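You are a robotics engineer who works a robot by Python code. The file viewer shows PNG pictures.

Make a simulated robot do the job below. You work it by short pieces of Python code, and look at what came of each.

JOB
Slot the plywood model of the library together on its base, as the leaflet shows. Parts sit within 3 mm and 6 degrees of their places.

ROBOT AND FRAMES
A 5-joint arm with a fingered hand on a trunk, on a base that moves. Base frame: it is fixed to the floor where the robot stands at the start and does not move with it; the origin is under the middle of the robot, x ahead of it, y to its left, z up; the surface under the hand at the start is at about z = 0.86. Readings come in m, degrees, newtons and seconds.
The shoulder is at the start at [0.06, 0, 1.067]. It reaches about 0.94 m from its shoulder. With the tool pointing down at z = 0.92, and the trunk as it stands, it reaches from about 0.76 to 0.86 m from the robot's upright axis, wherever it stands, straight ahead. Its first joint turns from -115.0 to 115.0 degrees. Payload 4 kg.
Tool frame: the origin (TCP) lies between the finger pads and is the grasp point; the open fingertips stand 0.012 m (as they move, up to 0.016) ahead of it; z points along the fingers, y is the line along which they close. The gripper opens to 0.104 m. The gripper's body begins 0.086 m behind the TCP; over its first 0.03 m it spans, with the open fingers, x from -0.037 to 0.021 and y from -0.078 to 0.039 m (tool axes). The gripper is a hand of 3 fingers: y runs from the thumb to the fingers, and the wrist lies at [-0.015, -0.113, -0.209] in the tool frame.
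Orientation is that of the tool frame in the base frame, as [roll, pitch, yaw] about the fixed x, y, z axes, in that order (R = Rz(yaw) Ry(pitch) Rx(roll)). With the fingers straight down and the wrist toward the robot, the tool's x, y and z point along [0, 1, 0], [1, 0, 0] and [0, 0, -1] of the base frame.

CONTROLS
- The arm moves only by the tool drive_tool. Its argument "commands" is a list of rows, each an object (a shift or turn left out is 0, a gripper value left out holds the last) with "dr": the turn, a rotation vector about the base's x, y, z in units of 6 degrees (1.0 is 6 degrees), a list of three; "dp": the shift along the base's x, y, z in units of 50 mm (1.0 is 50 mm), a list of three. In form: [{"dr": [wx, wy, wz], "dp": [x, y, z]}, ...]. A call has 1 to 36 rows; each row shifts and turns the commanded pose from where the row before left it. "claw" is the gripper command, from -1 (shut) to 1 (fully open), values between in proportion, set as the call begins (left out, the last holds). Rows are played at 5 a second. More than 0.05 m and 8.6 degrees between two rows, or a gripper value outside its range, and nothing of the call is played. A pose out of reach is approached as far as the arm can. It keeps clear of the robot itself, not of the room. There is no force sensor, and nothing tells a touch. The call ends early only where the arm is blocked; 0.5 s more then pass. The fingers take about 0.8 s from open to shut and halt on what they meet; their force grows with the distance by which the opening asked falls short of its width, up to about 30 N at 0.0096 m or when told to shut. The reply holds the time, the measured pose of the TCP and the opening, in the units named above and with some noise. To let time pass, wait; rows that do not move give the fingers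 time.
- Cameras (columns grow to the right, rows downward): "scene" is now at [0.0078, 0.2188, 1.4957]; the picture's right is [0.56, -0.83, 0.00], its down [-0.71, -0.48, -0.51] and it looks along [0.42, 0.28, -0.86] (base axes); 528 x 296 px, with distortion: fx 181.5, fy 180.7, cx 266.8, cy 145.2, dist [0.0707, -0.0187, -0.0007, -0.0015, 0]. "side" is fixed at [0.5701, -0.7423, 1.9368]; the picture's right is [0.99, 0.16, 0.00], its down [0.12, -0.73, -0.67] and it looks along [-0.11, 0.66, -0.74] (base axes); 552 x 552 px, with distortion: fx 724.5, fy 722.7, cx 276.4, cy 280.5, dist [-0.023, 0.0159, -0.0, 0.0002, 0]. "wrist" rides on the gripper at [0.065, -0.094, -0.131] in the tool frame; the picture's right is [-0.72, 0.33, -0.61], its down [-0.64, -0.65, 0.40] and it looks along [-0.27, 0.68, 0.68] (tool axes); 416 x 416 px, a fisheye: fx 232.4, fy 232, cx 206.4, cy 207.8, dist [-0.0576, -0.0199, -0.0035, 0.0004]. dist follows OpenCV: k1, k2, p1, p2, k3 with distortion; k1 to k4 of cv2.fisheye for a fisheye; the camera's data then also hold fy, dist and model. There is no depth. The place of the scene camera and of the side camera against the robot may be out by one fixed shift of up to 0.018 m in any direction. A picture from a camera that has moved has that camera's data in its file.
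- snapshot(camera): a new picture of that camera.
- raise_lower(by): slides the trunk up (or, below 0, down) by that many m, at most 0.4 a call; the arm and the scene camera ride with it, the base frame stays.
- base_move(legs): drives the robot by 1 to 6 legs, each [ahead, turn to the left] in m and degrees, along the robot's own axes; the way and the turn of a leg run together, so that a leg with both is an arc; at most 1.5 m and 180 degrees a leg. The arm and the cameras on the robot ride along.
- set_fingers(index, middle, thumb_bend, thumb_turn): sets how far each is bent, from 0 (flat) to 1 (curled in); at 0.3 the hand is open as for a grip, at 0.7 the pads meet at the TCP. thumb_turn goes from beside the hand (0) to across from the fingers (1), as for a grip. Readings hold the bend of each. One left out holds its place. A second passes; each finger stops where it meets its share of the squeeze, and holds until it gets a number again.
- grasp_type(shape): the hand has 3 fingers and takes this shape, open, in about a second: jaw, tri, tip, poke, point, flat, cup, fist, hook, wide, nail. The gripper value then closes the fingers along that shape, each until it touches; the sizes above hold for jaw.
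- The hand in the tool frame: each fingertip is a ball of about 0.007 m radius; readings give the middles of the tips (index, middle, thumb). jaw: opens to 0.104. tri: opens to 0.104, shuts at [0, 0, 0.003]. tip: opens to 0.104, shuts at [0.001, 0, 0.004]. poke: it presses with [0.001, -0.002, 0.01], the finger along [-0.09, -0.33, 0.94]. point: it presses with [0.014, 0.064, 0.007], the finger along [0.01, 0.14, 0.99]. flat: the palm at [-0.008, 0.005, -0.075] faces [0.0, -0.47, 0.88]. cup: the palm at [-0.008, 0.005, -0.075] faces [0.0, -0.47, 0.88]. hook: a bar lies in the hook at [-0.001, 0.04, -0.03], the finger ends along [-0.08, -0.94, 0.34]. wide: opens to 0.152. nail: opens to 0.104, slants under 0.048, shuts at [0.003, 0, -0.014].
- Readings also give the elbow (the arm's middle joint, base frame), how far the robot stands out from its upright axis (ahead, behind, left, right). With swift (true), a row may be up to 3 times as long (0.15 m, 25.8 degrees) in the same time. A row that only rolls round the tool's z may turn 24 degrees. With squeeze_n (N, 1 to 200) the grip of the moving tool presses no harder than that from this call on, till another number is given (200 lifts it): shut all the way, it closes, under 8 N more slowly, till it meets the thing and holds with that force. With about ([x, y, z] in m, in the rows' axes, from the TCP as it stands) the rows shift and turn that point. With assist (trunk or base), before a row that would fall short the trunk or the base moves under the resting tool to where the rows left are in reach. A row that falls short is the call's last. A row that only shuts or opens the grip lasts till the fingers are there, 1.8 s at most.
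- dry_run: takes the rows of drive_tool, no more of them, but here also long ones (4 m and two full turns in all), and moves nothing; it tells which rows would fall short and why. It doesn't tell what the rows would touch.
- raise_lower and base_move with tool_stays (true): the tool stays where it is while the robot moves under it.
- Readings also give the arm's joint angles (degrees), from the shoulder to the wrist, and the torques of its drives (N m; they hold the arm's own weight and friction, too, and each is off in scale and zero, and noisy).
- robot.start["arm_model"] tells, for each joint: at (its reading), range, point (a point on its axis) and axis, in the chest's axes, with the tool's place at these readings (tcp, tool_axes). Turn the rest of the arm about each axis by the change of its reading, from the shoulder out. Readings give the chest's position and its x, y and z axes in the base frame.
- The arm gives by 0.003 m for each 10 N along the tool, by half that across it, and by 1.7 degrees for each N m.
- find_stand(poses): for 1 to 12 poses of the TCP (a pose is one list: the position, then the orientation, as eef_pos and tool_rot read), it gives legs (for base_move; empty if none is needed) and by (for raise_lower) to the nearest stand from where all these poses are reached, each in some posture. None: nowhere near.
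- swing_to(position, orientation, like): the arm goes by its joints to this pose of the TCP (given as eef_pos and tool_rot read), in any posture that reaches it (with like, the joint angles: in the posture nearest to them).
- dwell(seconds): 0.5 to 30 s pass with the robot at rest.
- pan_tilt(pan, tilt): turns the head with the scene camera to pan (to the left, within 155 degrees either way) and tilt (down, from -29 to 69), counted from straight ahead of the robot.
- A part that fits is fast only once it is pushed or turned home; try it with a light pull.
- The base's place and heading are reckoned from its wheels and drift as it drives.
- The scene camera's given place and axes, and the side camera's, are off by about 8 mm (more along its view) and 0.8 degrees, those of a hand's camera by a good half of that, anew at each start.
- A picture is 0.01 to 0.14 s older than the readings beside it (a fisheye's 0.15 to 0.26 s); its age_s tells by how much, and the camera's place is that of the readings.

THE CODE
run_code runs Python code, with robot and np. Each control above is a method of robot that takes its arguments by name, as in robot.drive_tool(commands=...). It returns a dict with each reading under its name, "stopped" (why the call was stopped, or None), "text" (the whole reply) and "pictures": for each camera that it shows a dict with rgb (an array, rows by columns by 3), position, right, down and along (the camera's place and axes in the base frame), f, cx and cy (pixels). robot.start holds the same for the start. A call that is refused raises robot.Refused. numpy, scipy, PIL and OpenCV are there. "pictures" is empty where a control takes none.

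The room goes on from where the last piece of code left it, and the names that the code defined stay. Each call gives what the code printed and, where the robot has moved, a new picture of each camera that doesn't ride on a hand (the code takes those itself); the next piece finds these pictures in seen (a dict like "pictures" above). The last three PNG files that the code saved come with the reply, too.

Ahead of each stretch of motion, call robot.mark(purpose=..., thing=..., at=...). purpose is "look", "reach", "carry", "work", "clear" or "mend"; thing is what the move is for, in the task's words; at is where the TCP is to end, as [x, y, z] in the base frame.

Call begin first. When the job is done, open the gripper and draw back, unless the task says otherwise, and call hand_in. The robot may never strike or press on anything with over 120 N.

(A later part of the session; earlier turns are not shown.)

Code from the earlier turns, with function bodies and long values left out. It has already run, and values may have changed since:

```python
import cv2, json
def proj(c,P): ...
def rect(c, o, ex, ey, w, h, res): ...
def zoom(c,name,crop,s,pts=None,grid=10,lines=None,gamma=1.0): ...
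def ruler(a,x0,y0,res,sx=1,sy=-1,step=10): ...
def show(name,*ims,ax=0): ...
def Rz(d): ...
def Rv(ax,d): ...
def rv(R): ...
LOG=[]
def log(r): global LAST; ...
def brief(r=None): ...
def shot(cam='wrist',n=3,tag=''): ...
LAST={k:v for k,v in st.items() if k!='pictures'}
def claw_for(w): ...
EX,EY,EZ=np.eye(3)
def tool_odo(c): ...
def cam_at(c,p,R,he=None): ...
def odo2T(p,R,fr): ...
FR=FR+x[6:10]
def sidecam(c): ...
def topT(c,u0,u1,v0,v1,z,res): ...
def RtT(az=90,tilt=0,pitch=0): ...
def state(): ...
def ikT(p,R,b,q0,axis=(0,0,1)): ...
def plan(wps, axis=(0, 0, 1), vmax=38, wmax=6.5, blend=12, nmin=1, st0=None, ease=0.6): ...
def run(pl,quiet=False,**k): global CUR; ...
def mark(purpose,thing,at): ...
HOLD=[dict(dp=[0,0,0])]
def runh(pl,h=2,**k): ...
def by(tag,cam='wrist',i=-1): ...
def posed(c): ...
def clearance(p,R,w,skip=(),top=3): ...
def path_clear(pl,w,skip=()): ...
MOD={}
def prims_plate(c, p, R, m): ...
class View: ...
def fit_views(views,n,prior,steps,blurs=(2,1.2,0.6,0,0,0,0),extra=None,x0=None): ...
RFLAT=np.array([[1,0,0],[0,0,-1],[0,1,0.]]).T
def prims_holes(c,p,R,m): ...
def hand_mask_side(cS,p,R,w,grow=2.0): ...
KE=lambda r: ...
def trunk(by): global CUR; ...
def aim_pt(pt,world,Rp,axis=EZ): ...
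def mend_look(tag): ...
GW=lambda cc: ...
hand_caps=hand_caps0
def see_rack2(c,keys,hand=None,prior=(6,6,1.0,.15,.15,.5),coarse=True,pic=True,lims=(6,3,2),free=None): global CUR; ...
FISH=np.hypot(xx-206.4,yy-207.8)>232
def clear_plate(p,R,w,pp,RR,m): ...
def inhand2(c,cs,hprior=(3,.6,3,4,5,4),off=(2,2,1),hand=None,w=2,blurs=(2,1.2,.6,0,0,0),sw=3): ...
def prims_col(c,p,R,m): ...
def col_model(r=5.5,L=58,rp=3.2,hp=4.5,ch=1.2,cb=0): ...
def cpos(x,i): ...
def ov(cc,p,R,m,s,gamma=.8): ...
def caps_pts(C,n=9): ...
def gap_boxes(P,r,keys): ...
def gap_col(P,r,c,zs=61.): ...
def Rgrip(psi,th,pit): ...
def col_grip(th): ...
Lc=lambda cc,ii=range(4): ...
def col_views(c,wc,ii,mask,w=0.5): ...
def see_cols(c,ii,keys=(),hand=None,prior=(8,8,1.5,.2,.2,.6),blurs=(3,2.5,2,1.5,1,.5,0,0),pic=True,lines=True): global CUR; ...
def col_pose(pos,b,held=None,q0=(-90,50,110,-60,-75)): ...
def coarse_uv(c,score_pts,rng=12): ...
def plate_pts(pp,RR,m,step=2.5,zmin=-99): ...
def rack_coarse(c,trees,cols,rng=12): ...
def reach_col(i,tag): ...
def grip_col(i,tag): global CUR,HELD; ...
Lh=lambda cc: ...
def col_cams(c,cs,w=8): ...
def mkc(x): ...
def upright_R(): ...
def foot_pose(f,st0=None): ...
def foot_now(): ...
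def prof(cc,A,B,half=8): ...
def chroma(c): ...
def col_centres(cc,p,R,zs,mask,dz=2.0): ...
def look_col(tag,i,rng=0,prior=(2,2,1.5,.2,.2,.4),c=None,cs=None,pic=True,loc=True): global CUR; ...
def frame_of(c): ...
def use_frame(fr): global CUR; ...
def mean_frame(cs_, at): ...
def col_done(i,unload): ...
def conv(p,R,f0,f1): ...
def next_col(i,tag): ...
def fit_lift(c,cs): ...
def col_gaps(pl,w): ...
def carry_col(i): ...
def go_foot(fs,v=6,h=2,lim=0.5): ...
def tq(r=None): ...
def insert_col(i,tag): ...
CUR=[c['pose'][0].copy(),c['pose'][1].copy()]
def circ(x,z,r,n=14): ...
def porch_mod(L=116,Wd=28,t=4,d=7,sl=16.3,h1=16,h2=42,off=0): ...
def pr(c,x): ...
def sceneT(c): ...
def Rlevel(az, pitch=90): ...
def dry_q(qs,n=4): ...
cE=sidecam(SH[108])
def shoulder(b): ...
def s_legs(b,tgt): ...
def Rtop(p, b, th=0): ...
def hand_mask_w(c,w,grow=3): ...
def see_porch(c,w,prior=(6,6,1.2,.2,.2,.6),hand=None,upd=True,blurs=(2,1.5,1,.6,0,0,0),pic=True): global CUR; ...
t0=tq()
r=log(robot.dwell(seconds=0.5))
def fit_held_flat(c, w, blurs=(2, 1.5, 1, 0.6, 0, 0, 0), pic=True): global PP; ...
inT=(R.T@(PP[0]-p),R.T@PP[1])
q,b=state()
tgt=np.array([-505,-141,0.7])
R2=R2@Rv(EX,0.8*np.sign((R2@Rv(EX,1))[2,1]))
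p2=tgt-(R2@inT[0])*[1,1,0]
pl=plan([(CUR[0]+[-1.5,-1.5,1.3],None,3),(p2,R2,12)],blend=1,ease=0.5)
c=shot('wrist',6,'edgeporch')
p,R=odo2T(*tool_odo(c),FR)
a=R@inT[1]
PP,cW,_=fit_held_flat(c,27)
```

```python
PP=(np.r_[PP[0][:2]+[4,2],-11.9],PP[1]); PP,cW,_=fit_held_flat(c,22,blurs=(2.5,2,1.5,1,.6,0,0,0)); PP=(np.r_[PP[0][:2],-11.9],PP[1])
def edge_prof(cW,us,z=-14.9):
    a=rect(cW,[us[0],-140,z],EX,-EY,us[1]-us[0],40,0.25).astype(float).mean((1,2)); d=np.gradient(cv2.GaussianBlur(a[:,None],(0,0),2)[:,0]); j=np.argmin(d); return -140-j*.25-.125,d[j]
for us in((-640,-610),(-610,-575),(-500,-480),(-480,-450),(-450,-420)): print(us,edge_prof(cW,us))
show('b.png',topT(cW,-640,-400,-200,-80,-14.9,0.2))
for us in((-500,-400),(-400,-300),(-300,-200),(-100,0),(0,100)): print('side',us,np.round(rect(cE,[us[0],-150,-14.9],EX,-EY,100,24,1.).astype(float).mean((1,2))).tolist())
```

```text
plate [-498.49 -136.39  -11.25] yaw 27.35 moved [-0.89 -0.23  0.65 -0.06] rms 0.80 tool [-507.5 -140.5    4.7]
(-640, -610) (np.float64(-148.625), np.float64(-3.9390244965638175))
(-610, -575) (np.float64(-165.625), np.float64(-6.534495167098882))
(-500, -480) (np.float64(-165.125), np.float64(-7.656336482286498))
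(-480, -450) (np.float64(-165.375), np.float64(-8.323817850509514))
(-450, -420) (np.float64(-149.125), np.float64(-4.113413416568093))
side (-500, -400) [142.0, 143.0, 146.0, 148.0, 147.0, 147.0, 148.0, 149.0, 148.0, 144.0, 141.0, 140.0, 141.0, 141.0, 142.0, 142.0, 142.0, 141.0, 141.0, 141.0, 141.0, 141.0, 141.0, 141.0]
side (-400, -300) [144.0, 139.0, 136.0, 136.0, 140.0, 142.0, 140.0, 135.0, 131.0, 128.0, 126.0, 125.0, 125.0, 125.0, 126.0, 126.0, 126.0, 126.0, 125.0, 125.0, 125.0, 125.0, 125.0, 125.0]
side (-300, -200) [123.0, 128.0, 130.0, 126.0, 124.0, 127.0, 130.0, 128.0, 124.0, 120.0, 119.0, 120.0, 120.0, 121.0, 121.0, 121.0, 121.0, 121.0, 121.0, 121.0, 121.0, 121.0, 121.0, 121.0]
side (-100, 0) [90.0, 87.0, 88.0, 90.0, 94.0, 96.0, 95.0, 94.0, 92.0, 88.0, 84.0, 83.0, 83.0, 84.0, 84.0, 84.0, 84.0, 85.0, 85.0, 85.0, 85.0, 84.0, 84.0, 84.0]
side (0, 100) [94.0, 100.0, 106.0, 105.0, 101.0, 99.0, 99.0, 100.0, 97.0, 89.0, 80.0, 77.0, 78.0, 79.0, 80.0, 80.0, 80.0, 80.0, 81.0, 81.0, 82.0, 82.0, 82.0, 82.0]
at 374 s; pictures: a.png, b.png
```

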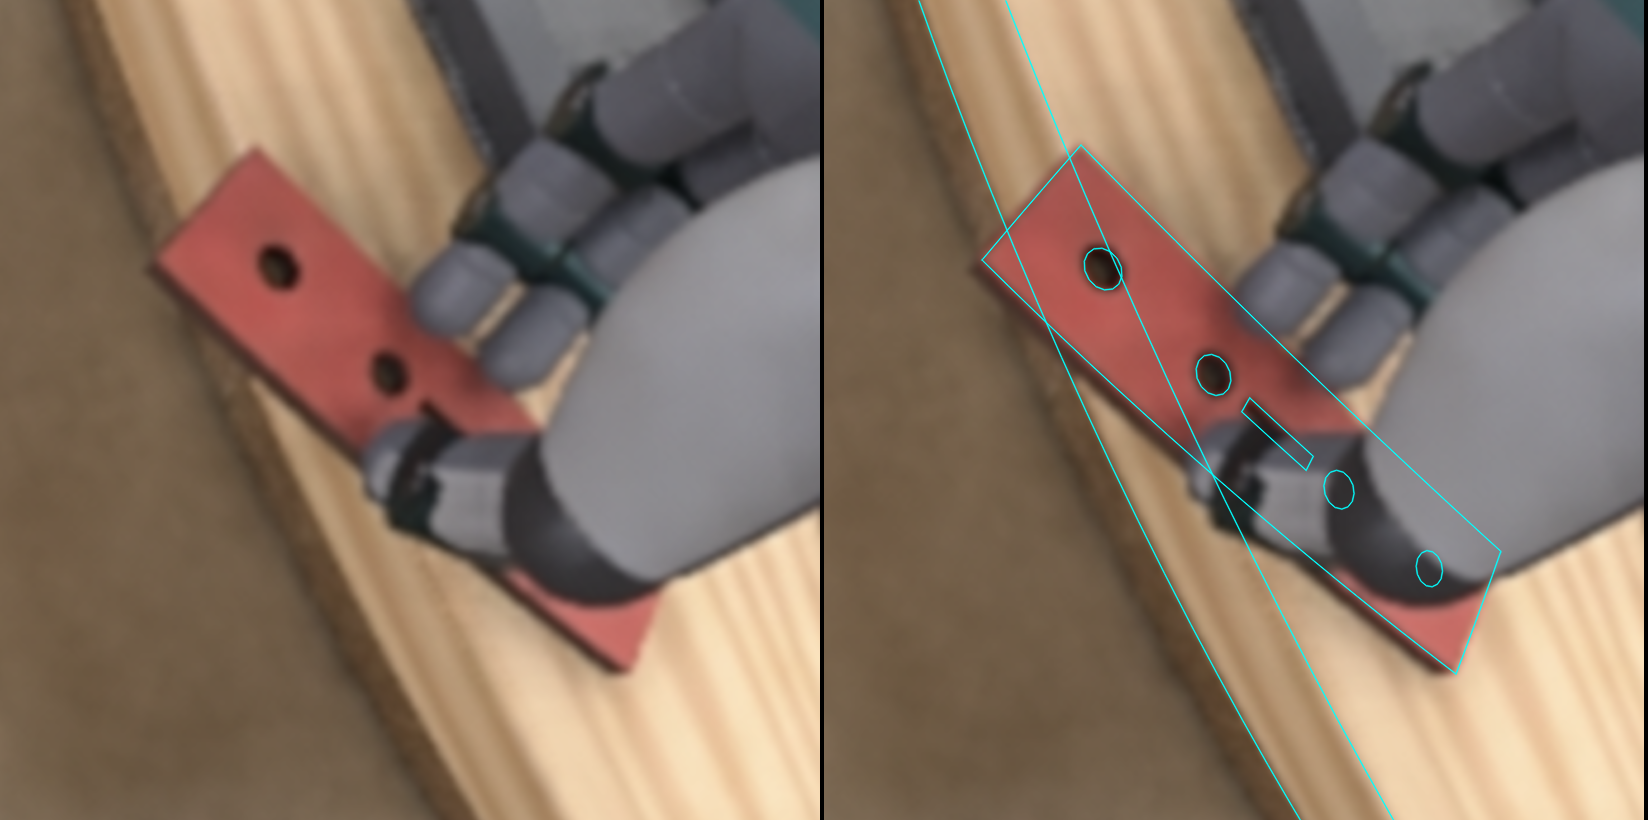

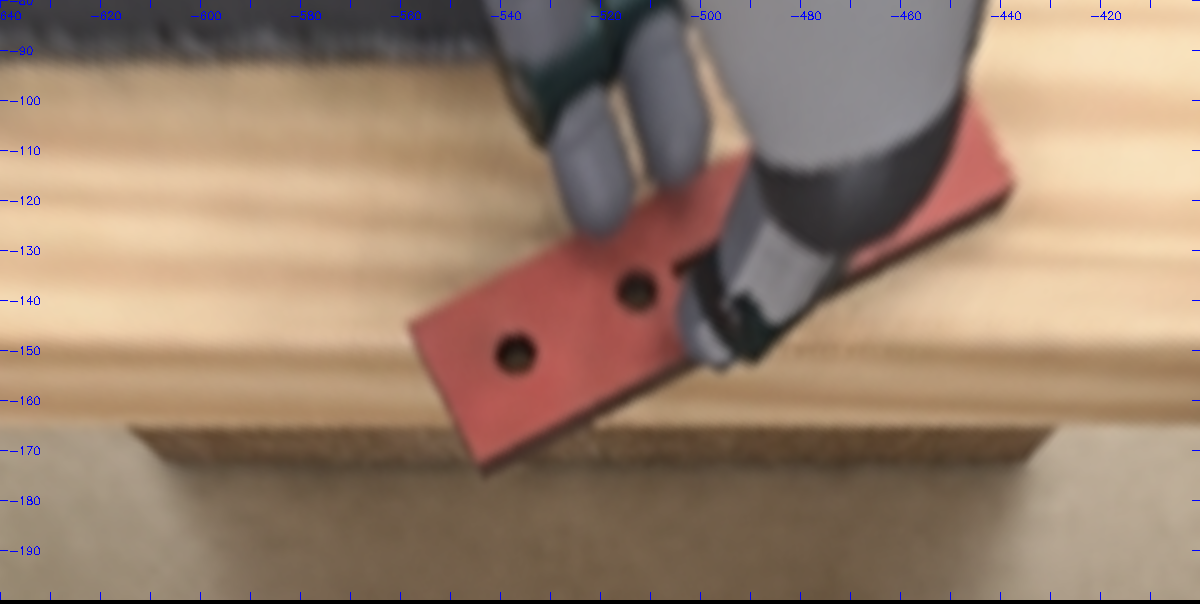

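```python
ims=[]
for t in ('preporch','overporch','edgeporch'):
    cc=by(t); w=cam_at(cc,*odo2T(*tool_odo(cc),FR)); ims.append(ruler(rect(w,[-700,-148,20],EX,-EZ,400,140,0.5),-700,20,0.5)); print(np.round(w['position']))
ch=shot('scene',8,'edgeporch'); cH=sceneT(ch); ims.append(ruler(rect(cH,[-700,-148,20],EX,-EZ,400,140,0.5),-700,20,0.5))
show('a.png',np.hstack([np.vstack(ims[:2]),np.vstack(ims[2:])])); show('b.png',zoom(by('edgeporch'),None,(0,0,416,416),2.2,grid=0))
```

```text
[-434. -266.  249.]
[-473. -202.  156.]
[-517. -260.  134.]
at 374 s; pictures: a.png, b.png
```

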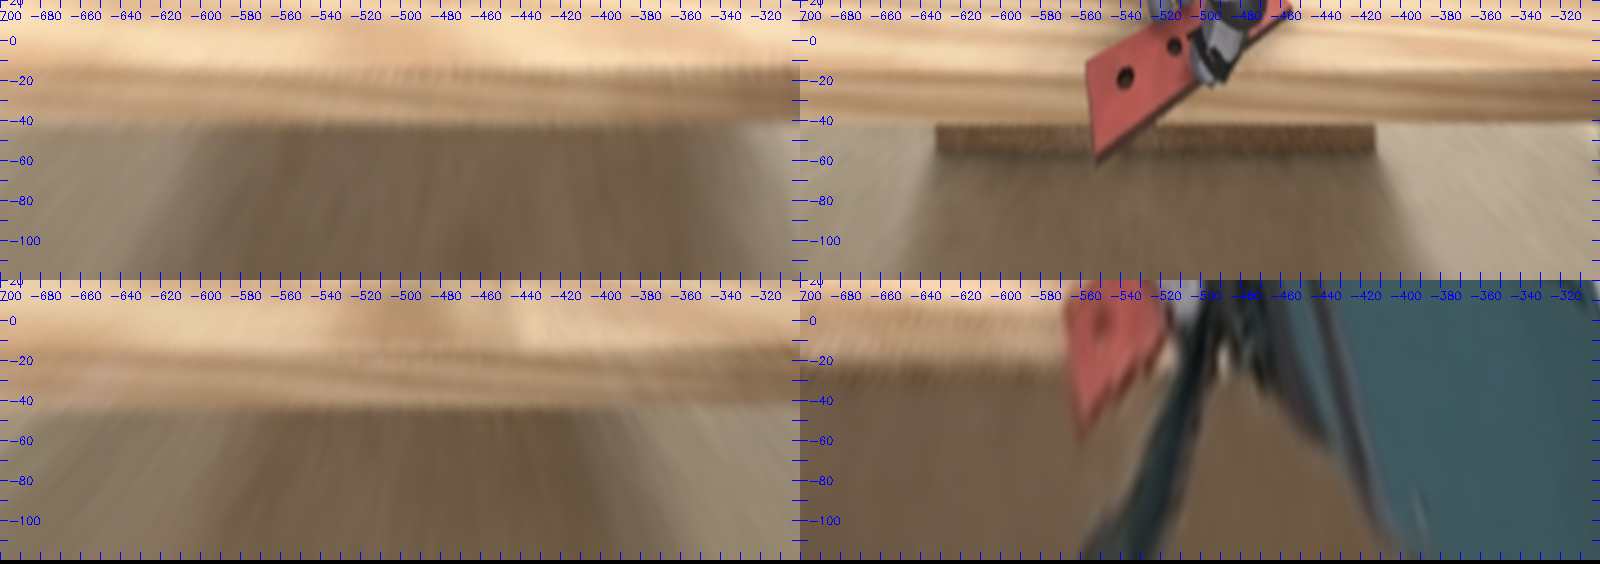

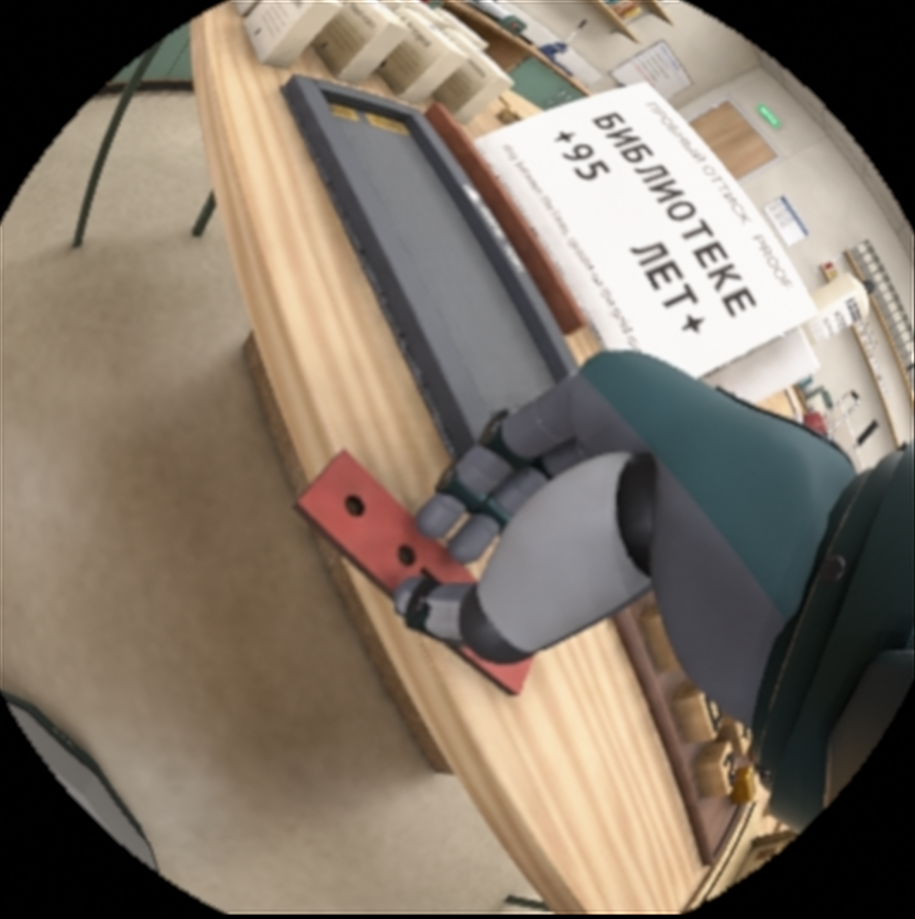

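```python
pl=plan([(CUR[0]+[0.8,-4.6,0.6],None,2.5)],ease=0); mark('carry','porch roof',pl['end'][0]); runh(pl,2); print(LAST['opening'],np.round(tq()-t0,2))
c=shot('wrist',6,'edgeporch2'); PP=(PP[0]+[0.8,-4.3,0],PP[1]); PP,cW,_=fit_held_flat(c,22)
a=rect(cW,[-600,-148,0],EX,-EZ,35,55,0.25).astype(float).mean((1,2)); d=np.gradient(cv2.GaussianBlur(a[:,None],(0,0),2)[:,0]); print([(-j*.25,round(d[j],1)) for j in range(2,len(d)-2) if d[j]<d[j-1] and d[j]<=d[j+1] and d[j]<-1.5])
```

```text
aim [-507.9 -145.5    1.3] left 0.16 rows 4
t 375.1 eef [-507.1 -145.8    4.1] [179.2, 2.6, 165.1] open 0.0219 q [-88.3, 29.2, 116.0, -3.2, -4.4] tq [-0.89, -16.17, -3.53, 0.35, 0.06] base [-0.3413, 0.0408, -16.6] chestz 1.0759
0.0219 [-0.66  3.98  3.31  0.94 -0.02]
plate [-498.58 -141.17  -11.85] yaw 27.09 moved [-0.89 -0.48  0.05 -0.26] rms 0.79 tool [-507.2 -145.5    4.2]
[(-17.75, np.float64(-2.7)), (-43.25, np.float64(-2.9))]
at 375 s; pictures: scene, side, a.png
```

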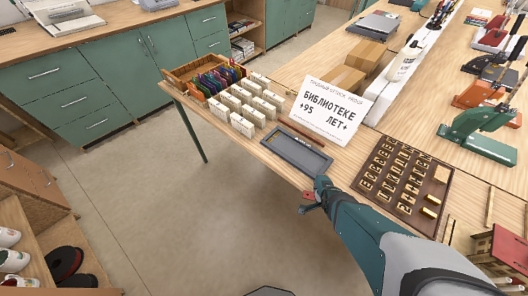

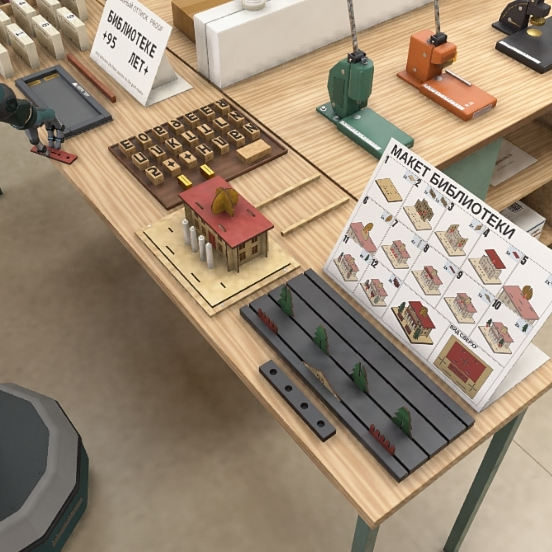

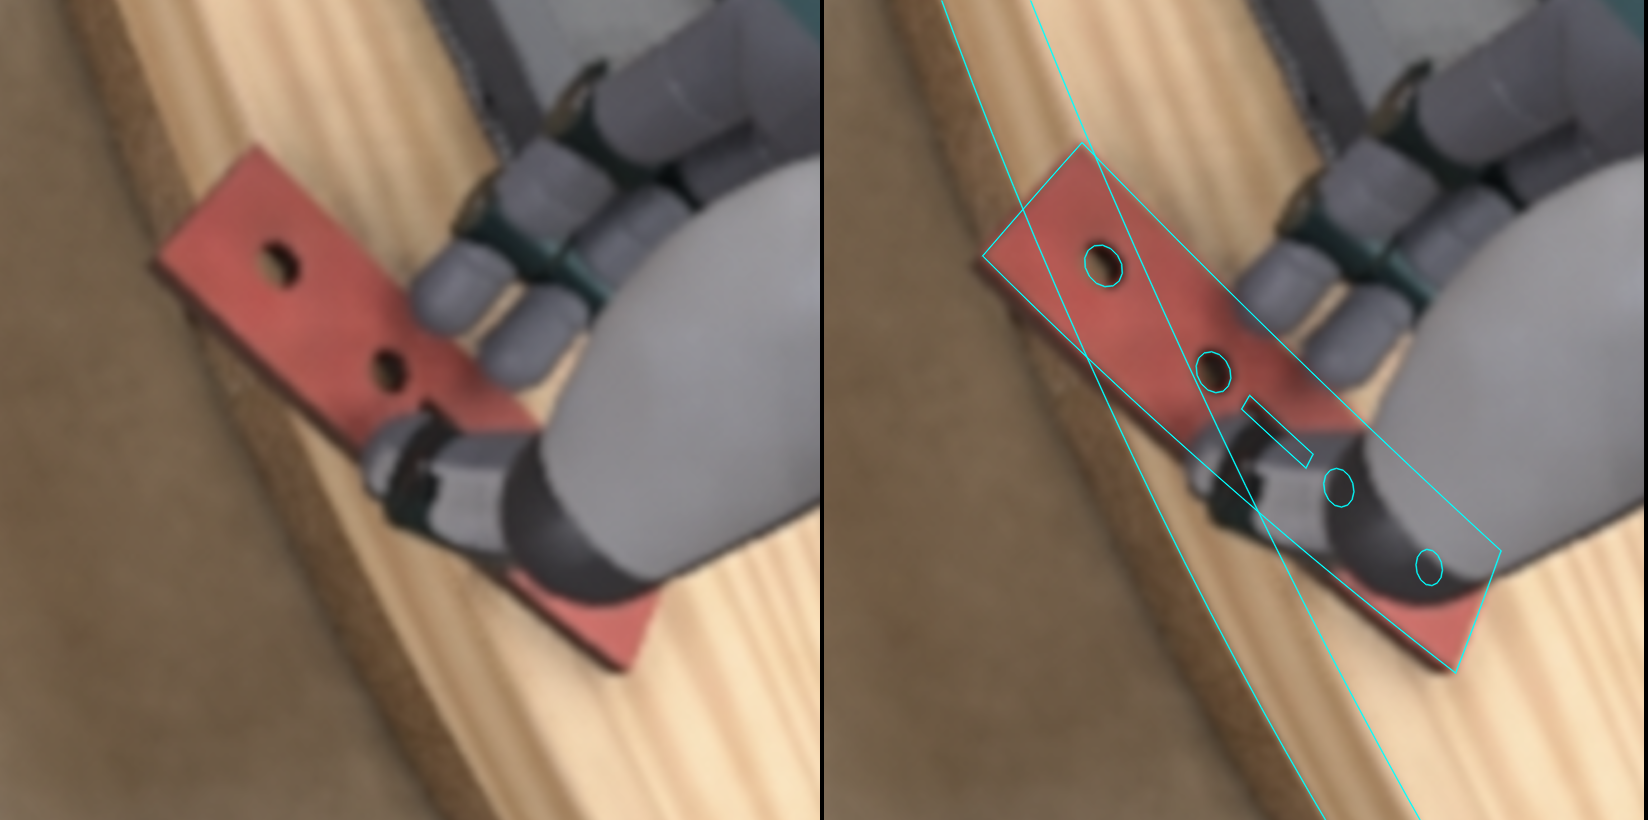

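```python
PP=(np.r_[PP[0][:2],-11.9],PP[1])
def gap_obox(P,r,pose,half):
    Q=(P-pose[0])@pose[1]; return float((np.linalg.norm(np.maximum(0,abs(Q)-half),axis=1)-r).min())
HP=np.array([58,3,15.])
def caps2(w):
    C=hand_caps(w); out=[]
    for i,(a,b,r) in enumerate(C): out.append(((a[0],a[1],8.),b,7.3) if i in(0,3,6) else (a,b,r))
    return caps_pts(out)
def pinch_pose(b,back=0,up=0,pit=90):
    s,n=PP[1][:,0],PP[1][:,2]; con=PP[0]-29*s-8.0*n; sh=shoulder(b); az=np.degrees(np.arctan2(*(con-sh)[1::-1]))
    for it in range(3):
        R=Rlevel(az); p=con-7.5*R[:,2]; q,d,e=ikT(p,R,b,np.array([b[2]-az,20,135,-100,0.])); az+=d
    return p-back*R[:,2]+[0,0,up],Rlevel(az,pit),az,q
q,b=state(); bl=b+[0,0,0,-340]; print([np.round(x,1) for x in pinch_pose(bl)[::2]],np.round(pinch_pose(bl)[3]),np.round(pinch_pose(bl,28)[3]))
pm,Rm,az,_=pinch_pose(bl,30,16,45); f=Rlevel(az)[:,2]
pl=plan([(CUR[0]+[0,0,9],None,5),(CUR[0]+[0,0,22]-5*f,Rlevel(az,6),12),(pm,Rm,20)],blend=8,ease=0.3)
P0,r0=caps2(42); print([round(gap_obox(p+P0@R.T,r0,PP,HP),1) for p,R in pl['poses']],path_clear(pl,42),np.round(pl['q']))
for dzz in (0,-100,-200,-340): print(dzz,np.round(ikT(pm,Rm,b+[0,0,0,dzz],pl['q'])[0]))
```

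```text
[array([-516.9, -168. ,  -11.9]), np.float64(120.6)] [ -90.   17.  137. -101.    0.] [ -90.   17.  137. -101.    0.]
[5.5, 6.5, 8.2, 12.9, 19.0, 19.8, 20.0, 20.0, 20.0, 19.9, 19.8, 20.0] [(7.2, 'table', 3), (10.9, 'table', 3)] [-90.  42. 141. -85.   0.]
0 [-90.  42. 141. -85.   0.]
-100 [-90.  20. 146. -68.   0.]
-200 [-90.   1. 145. -47.   0.]
-340 [-90. -16. 133. -19.   0.]
at 375 s; pictures: none, as the robot has not moved
```

```python
DZ=-320; bl=b+[0,0,0,DZ]
pm,Rm,az,_=pinch_pose(bl,14,20,52); f=Rlevel(az)[:,2]
pl=plan([(CUR[0]+[0,0,9],None,5),(CUR[0]+[0,0,20]-3*f,Rlevel(az,6),12),(pm,Rm,20)],blend=8,ease=0.3)
print([round(gap_obox(p+P0@R.T,r0,PP,HP),1) for p,R in pl['poses']],path_clear(pl,42))
for dzz in (0,-60,-120,-160,-200,-260,DZ): qq=ikT(pm,Rm,b+[0,0,0,dzz],pl['q'])[0]; print(dzz,np.round(qq))
pe,Re,_,_=pinch_pose(bl,26,0.5); pl2=plan([(pe,Re,15)],st0=(qq,bl),ease=0.5); print(np.round(pl2['qs']))
P1,r1=caps2(28); print([round(gap_obox(p+P1@R.T,r1,PP,HP),1) for p,R in pl2['poses']],path_clear(pl2,28))
print(robot.dry_run(commands=pl['rows'])['text'][:200]); print(dry_q([np.r_[-60,qq[1:]],qq]+list(pl2['qs'][1::2]),n=3)[:200])
for dzz in (-60,-160,-260): q_=ikT(pm,Rm,b+[0,0,0,dzz],pl['q'])[0]; print(dry_q([np.r_[-60,q_[1:]],q_],n=3)[:100])
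```

```text
[5.5, 6.5, 8.2, 12.5, 16.1, 15.1, 14.5, 14.7, 15.5, 16.5, 17.4, 18.1, 18.8] [(7.2, 'table', 3), (10.8, 'table', 3)]
0 [-90.  48. 137. -94.   0.]
-60 [-90.  35. 142. -86.   0.]
-120 [-90.  22. 144. -75.   0.]
-160 [-90.  14. 144. -67.   0.]
-200 [-90.   6. 144. -59.   0.]
-260 [-90.  -4. 141. -46.   0.]
-320 [-90. -11. 136. -34.   0.]
[[ -90.  -10.  138.  -40.    0.]
 [ -90.   -8.  140.  -49.    0.]
 [ -90.   -5.  142.  -60.    0.]
 [ -90.   -0.  144.  -71.    0.]
 [ -90.    5.  144.  -83.    0.]
 [ -90.   10.  144.  -93.    0.]
 [ -90.   15.  143. -101.    0.]
 [ -90.   18.  142. -107.    0.]]
[14.1, 13.9, 13.9, 14.2, 14.9, 15.9, 16.9, 17.6, 18.1] [(30.1, 'table', 6), (30.2, 'table', 0)]
every row is in reach
fingertips at the last pose, as now bent (base frame): [[-0.155, 0.538, 0.891], [-0.138, 0.534, 0.89], [-0.154, 0.517, 0.867]]
every row is in reach
fingertips at the last pose, as now bent (base frame): [[-0.161, 0.518, 1.197], [-0.144, 0.514, 1.197], [-0.155, 0.515, 1.166]]
every row is in reach
fingertips at the last pose, as now bent (base frame): [[-0.155, 0.538, 0.951]
every row is in reach
fingertips at the last pose, as now bent (base frame): [[-0.155, 0.538, 1.051]
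every row is in reach
fingertips at the last pose, as now bent (base frame): [[-0.155, 0.538, 1.151]
at 375 s; pictures: scene, side
```

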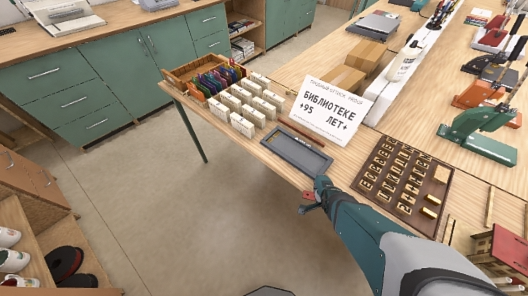

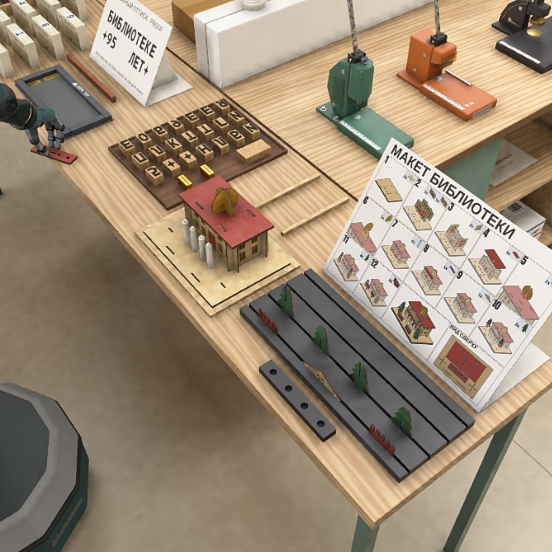

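```python
pm=pm+[0,0,4]
pl=plan([(CUR[0]+[0,0,10],None,5),(CUR[0]+[0,0,21]-3*f,Rlevel(az,6),12),(pm,Rm,20)],blend=8,ease=0.3); pl['rows']=pl['rows'][:1]+HOLD+pl['rows'][1:]
mark('reach','porch roof',pinch_pose(bl)[0]); run(pl,claw=claw_for(0.040))
z0=LAST['chest position'][2]; e0=np.array(LAST['eef_pos']); r=log(robot.raise_lower(by=DZ/1000,tool_stays=True)); print('trunk',r['chest position'][2]-z0,'tool moved',np.round((np.array(r['eef_pos'])-e0)*1000,1),r['stopped'],r['text'][:300] if 'short' in r['text'] else ''); brief()
c=shot('wrist',6,'midporch'); cs=shot('side',8,'midporch'); cS=sidecam(cs); cS['up']=EZ
v=View(cS,lambda cc,x:prims_plate(cc,PP[0]+[x[0],x[1],0],Rz(x[2])@PP[1],MOD['porch']),hand_mask_side(cS,*CUR,40,3),1); x,sd,dx=fit_views([v],3,[5,5,5],[.3,.3,.3],blurs=(1.5,1,.6,0,0,0)); print('side camera: plate off by',np.round(x,2))
cW=see_porch(c,40,prior=(3,3,2,.3,.3,.5),upd=False)
```

```text
aim [-509.8 -180.    12.1] left 0.00 rows 13
t 378.1 eef [-509.3 -180.4   13.8] [128.2, 0.4, 163.4] open 0.0401 q [-90.2, 46.8, 137.7, -93.3, -0.4] tq [-0.41, -19.53, -1.57, -0.93, 0.12] base [-0.3413, 0.0408, -16.6] chestz 1.0759
trunk -0.008400000000000185 tool moved [-0.8  0.5 -0.1] None 
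t 380.8 eef [-510.2 -180.7   13.7] [128.1, 0.4, 163.4] open 0.0401 q [-90.2, 44.9, 138.4, -92.1, -0.4] tq [-0.04, -18.95, -1.83, -0.94, 0.12] base [-0.3413, 0.0408, -16.6] chestz 1.0675
side camera: plate off by [-0.22 -1.14 -0.54]
tool [-508.4  -182.08   12.31] corr [ 1.05 -1.22 -0.88 -0.3   0.   -0.12] sd [0.15 0.35 0.08] rms 0.76
at 381 s; pictures: scene, side, a.png
```

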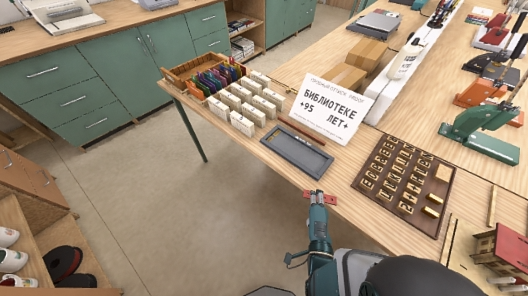

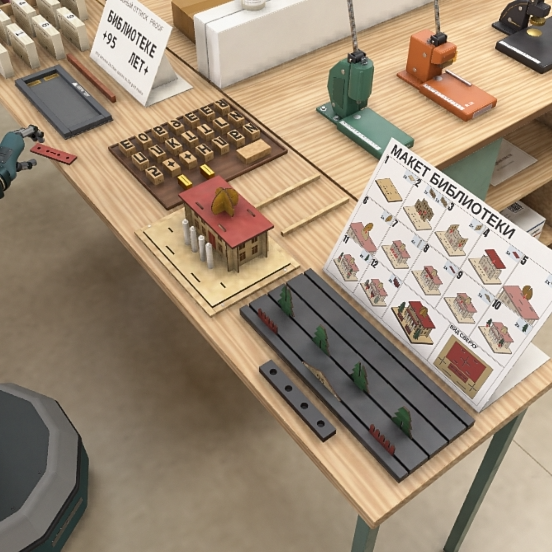

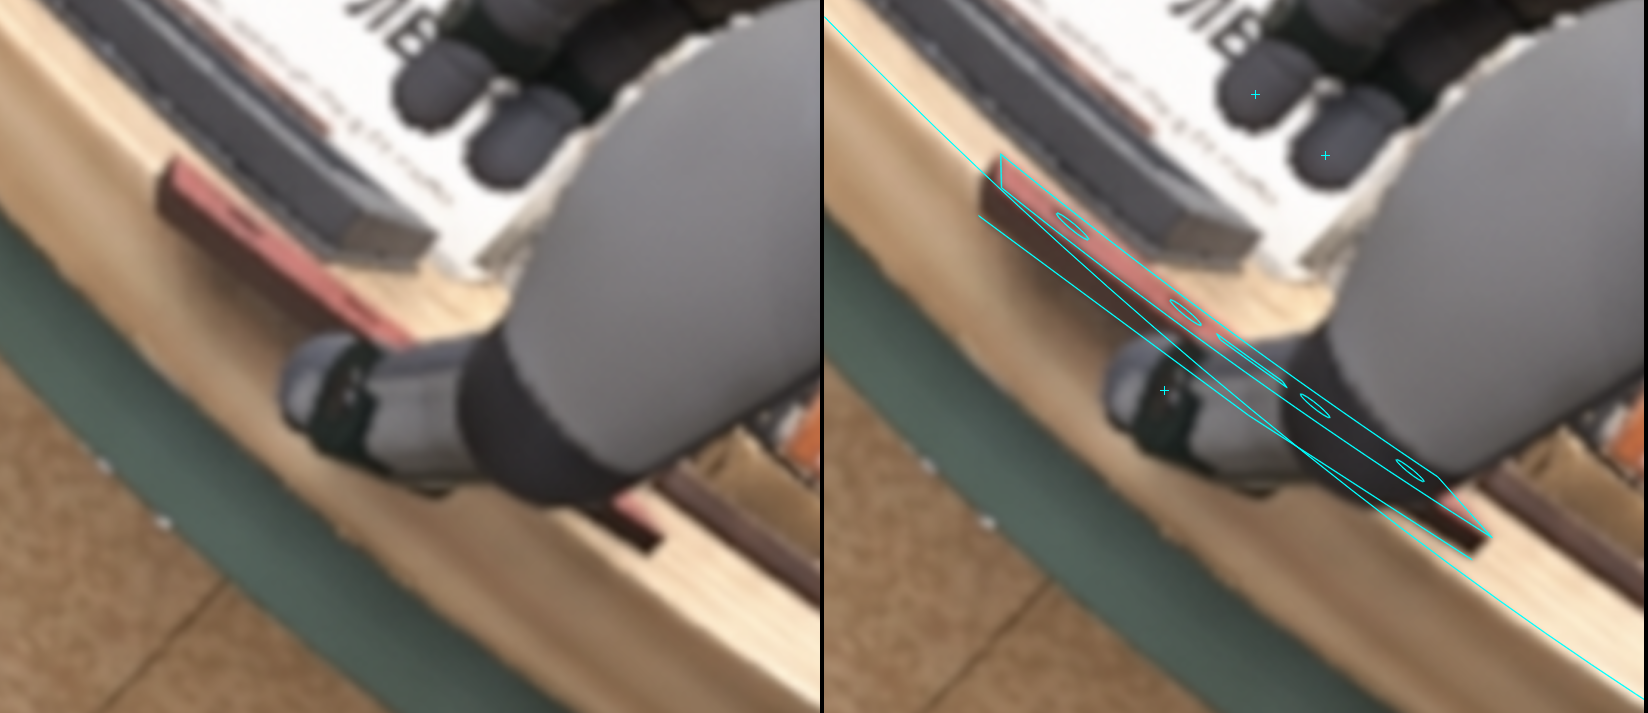

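```python
print(r['text'][-900:]); print(r['stopped'])
```

```text
time: 380.8
eef_pos: [-0.1531, 0.5249, 0.8849]
tool_rot: [128.1, 0.4, 163.4]
opening: 0.0401
shape: jaw
bend: [0.55, 0.55, 0.55, 1.0]
fingertips: [[0.0059, 0.027, 0.004], [-0.0109, 0.0268, 0.0045], [-0.0008, -0.028, 0.0028]]
joint angles: [-90.2, 44.9, 0.0, 138.4, 0.0, -92.1, -0.4]
joint torques: [-0.04, -18.95, -0.34, -1.83, -0.11, -0.94, 0.12]
elbow: [-0.2098, 0.2801, 1.2802]
out of reach, approached as far as the arm can: row 1
trunk travel left (down, up): [-0.58, 0.41]
robot x, y, heading: [-0.3413, 0.0408, -16.6]
stands out: [0.286, 0.286, 0.549, 0.326]
chest position: [-0.3435, 0.0406, 1.0675]
chest axes: [[0.9578, -0.2875, 0.0], [0.2875, 0.9578, -0.0002], [0.0, 0.0002, 1.0]]
head pan, tilt: [100.0, 51.9]
None
at 381 s; pictures: none, as the robot has not moved
```

```python
q,b=state(); DZ=-312; bl=b+[0,0,0,DZ]; pm2,Rm2,az,_=pinch_pose(bl,-22,46,52)
pl=plan([(CUR[0]+[0,0,14]+8*f,None,14),(pm2,Rm2,14)],blend=10,ease=0.4)
print([round(gap_obox(p+P0@R.T,r0,PP,HP),1) for p,R in pl['poses']],path_clear(pl,42))
qs=np.array([ikT(pm2,Rm2,b+[0,0,0,dzz],pl['q'])[0] for dzz in np.linspace(0,DZ,12)]); print(np.round(qs.min(0),1),np.round(qs.max(0),1)); assert qs[:,2].max()<138 and qs[:,1].min()>-9.5
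run(pl)
z0=LAST['chest position'][2]; e0=np.array(LAST['eef_pos']); r=log(robot.raise_lower(by=DZ/1000,tool_stays=True)); print('trunk',r['chest position'][2]-z0,'tool moved',np.round((np.array(r['eef_pos'])-e0)*1000,1),r['stopped'],'reach' in r['text']); brief()
```

```text
[18.4, 13.7, 7.5, 5.6, 8.2] [(19.0, 'table', 0), (21.6, 'table', 0)]
[-90.2  -7.  127.8 -84.2   0. ] [-90.2  41.4 137.9 -29.8   0. ]
aim [-528.1 -149.    34.1] left 0.00 rows 4
t 382.2 eef [-528.4 -148.2   35.9] [128.1, 0.4, 163.4] open 0.0401 q [-90.2, 41.2, 133.9, -84.0, -0.4] tq [0.04, -18.62, -2.91, -0.96, 0.13] base [-0.3413, 0.0408, -16.6] chestz 1.0675
trunk -0.014100000000000001 tool moved [-1.1 -1.1  1.2] None True
t 385.1 eef [-528.3 -149.8   37.1] [128.1, 0.4, 163.4] open 0.0401 q [-90.1, 38.4, 134.8, -82.1, -0.4] tq [-0.24, -19.04, -3.16, -0.97, 0.16] base [-0.3413, 0.0408, -16.6] chestz 1.0534
at 385 s; pictures: scene, side
```

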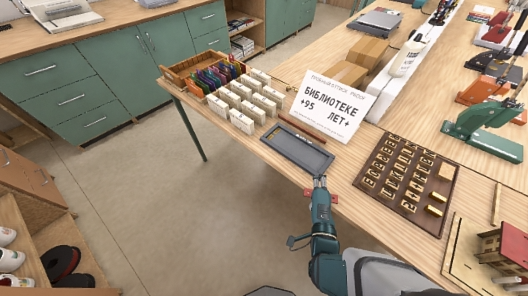

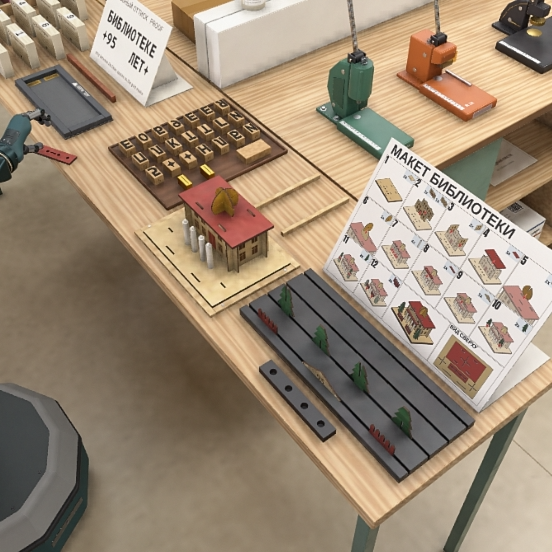

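```python
q,b=state(); print(np.round(b,1)); DZ=-118-b[3]; bl=b+[0,0,0,DZ]; pe,Re,az,_=pinch_pose(bl,30,0.5); pu=pe-[0,0,DZ]
pl=plan([(CUR[0]+[0,0,30],None,25),(CUR[0]+[0,0,170]-4*f,Rlevel(az,72),42),(pu,Re,42)],blend=40,ease=0.5); print(np.round(np.min(pl['qs'],0),1),np.round(np.max(pl['qs'],0),1),len(pl['rows']),DZ)
print([round(gap_obox(p+P0@R.T,r0,PP,HP),1) for p,R in pl['poses'][:4]],min(gap_obox(pe+[0,0,z]+P1@Re.T,r1,PP,HP) for z in range(0,120,4)),min(clearance(pe+[0,0,z],Re,28,top=1)[0] for z in range(0,300,10)))
t=robot.dry_run(commands=pl['rows'])['text']; print(t[:100]); assert 'every row' in t and np.max(pl['qs'],0)[2]<146
run(pl,claw=claw_for(0.030)); print(np.round(state()[1],1))
trunk((-118-state()[1][3])/1000); brief()
c=shot('wrist',6,'prepinch'); cW=see_porch(c,30,prior=(3,3,2,.3,.3,.5),upd=False)
```

```text
[-284.9 -648.6   30.4  178.7]
[ -90.2   17.2  135.4 -106.9   -0. ] [-90.2  36.2 142.7 -78.3   0. ] 10 -296.74983933851763
[8.2, 19.9, 36.0, 66.2] 15.14512642262616 (33.6, 'table', 0)
every row is in reach
fingertips at the last pose, as now bent (base frame): [[-0.161, 0.515, 1.186]
aim [-501.7 -193.8  285.3] left 0.00 rows 10
t 387.4 eef [-502.7 -193.9  288.3] [90.3, 0.3, 163.2] open 0.0294 q [-90.2, 16.9, 142.9, -106.5, -0.4] tq [0.5, -13.2, -5.14, -0.83, 0.16] base [-0.3413, 0.0408, -16.6] chestz 1.0534
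[-285.1 -648.2   30.4  177.7]
trunk -296.1
t 391.7 eef [-501.6 -193.8   -7. ] [90.2, 0.3, 163.3] open 0.0294 q [-90.2, 17.0, 142.7, -106.5, -0.4] tq [-0.47, -13.71, -4.57, -0.81, 0.09] base [-0.3413, 0.0408, -16.6] chestz 0.7573
tool [-501.05 -195.08  -10.44] corr [ 0.68 -1.41 -3.05 -0.31  0.11  0.13] sd [0.29 0.45 0.29] rms 1.09
at 392 s; pictures: scene, side, a.png
```

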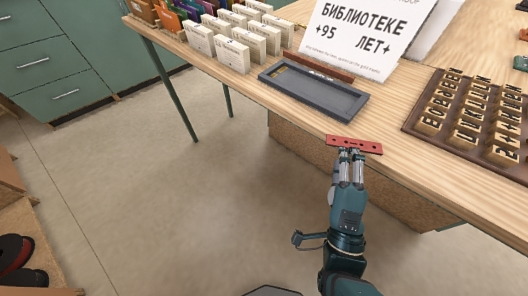

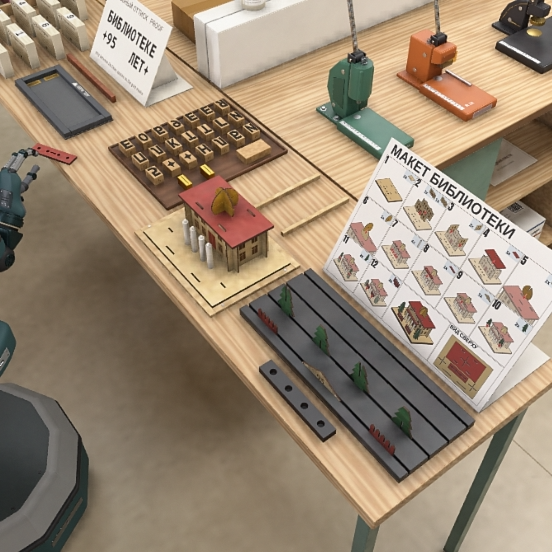

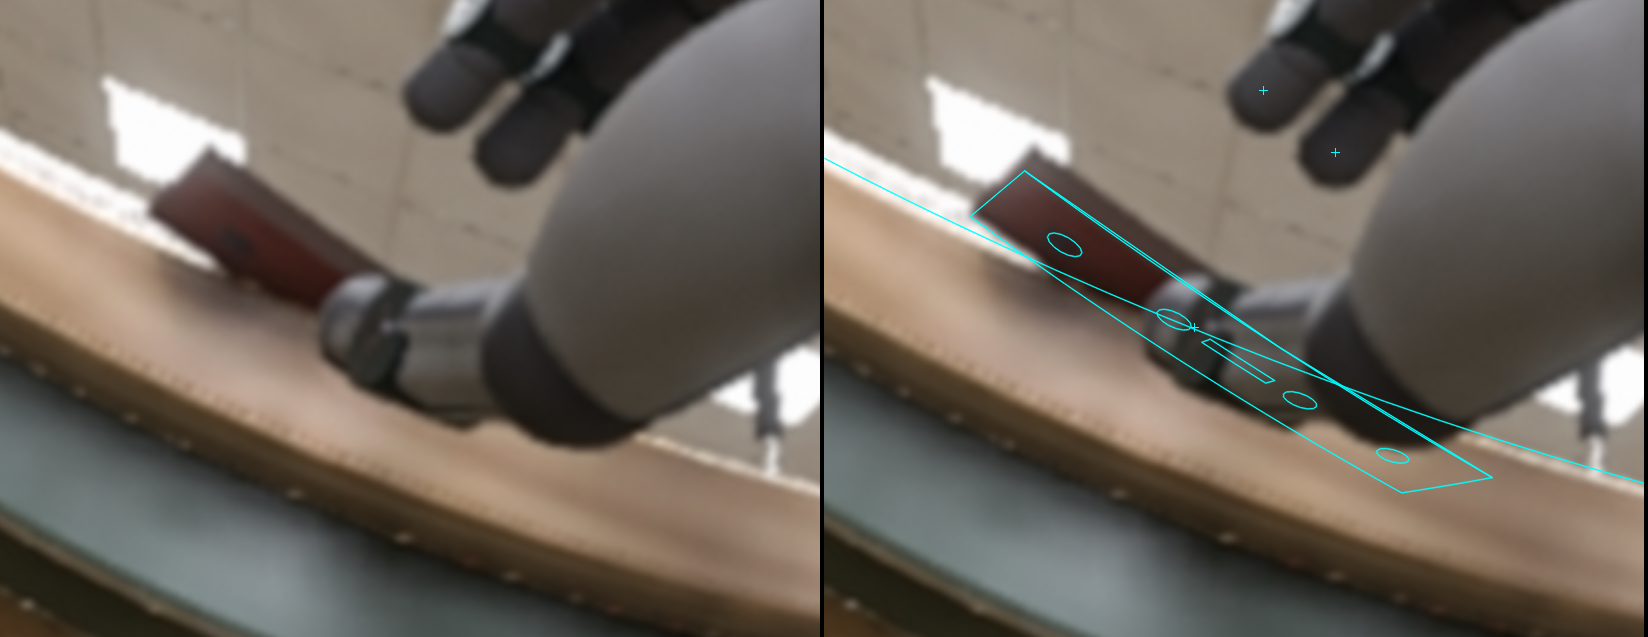

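```python
def tablemask(cW,grow=1):
    a=np.zeros(cW['rgb'].shape[:2],np.uint8); us=np.linspace(-800,300,120); P=np.vstack([np.c_[us,np.full(120,-148.3),np.full(120,-14.9)],np.c_[us[::-1],np.full(120,-148.3),np.full(120,-70.)]])
    uv=proj(cW,P); uv=uv[uv[:,0]>-900]; cv2.fillPoly(a,[np.round(uv*16).astype(np.int32)],1,cv2.LINE_8,4); return cv2.dilate(a,KE(grow))>0
cW0=posed(c); cW=see_porch(c,30,prior=(3,3,2,.3,.3,.5),upd=False,hand=hand_mask_w(c,30)|tablemask(cW0),pic=False); pS,RS=c['pose']; po,Ro=odo2T(*tool_odo(c),FR); print('odo',np.round(po,1))
cs=shot('side',12,'prepinch'); cS=sidecam(cs); ch=shot('scene',8,'prepinch'); cH=sceneT(ch)
tips=np.array(LAST['fingertips'])*1000+[0,0,3.5]
def balls(cc,p,R,col,r=7):
    L=[]
    for t in tips:
        P=p+R@t; d=P-cc['position']; a=np.cross(d,EZ); a/=np.linalg.norm(a); b_=np.cross(d,a); b_/=np.linalg.norm(b_); A=np.linspace(0,6.283,24); L.append((proj(cc,P+r*(np.outer(np.cos(A),a)+np.outer(np.sin(A),b_))),col))
    return L
ims=[]
for cc,crop,s in((cS,(5,130,85,185),10),(cH,(315,125,395,180),10)):
    L=balls(cc,pS,RS,(0,255,255))+balls(cc,po,Ro,(255,255,0))+[np.vstack([u,u[:1]]) for l,u in prims_plate(cc,*PP,MOD['porch']) if l in(1,4)]
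    ims.append(np.vstack([zoom(cc,None,crop,s,grid=0),zoom(cc,None,crop,s,grid=0,lines=L)]))
show('a.png',*ims,ax=1)
```

```text
tool [-501.42 -194.14   -9.69] corr [ 0.31 -0.47 -2.31 -0.16  0.02  0.15] sd [0.29 0.86 0.46] rms 0.96
odo [-501.7 -193.7   -7.4]
at 392 s; pictures: a.png
```

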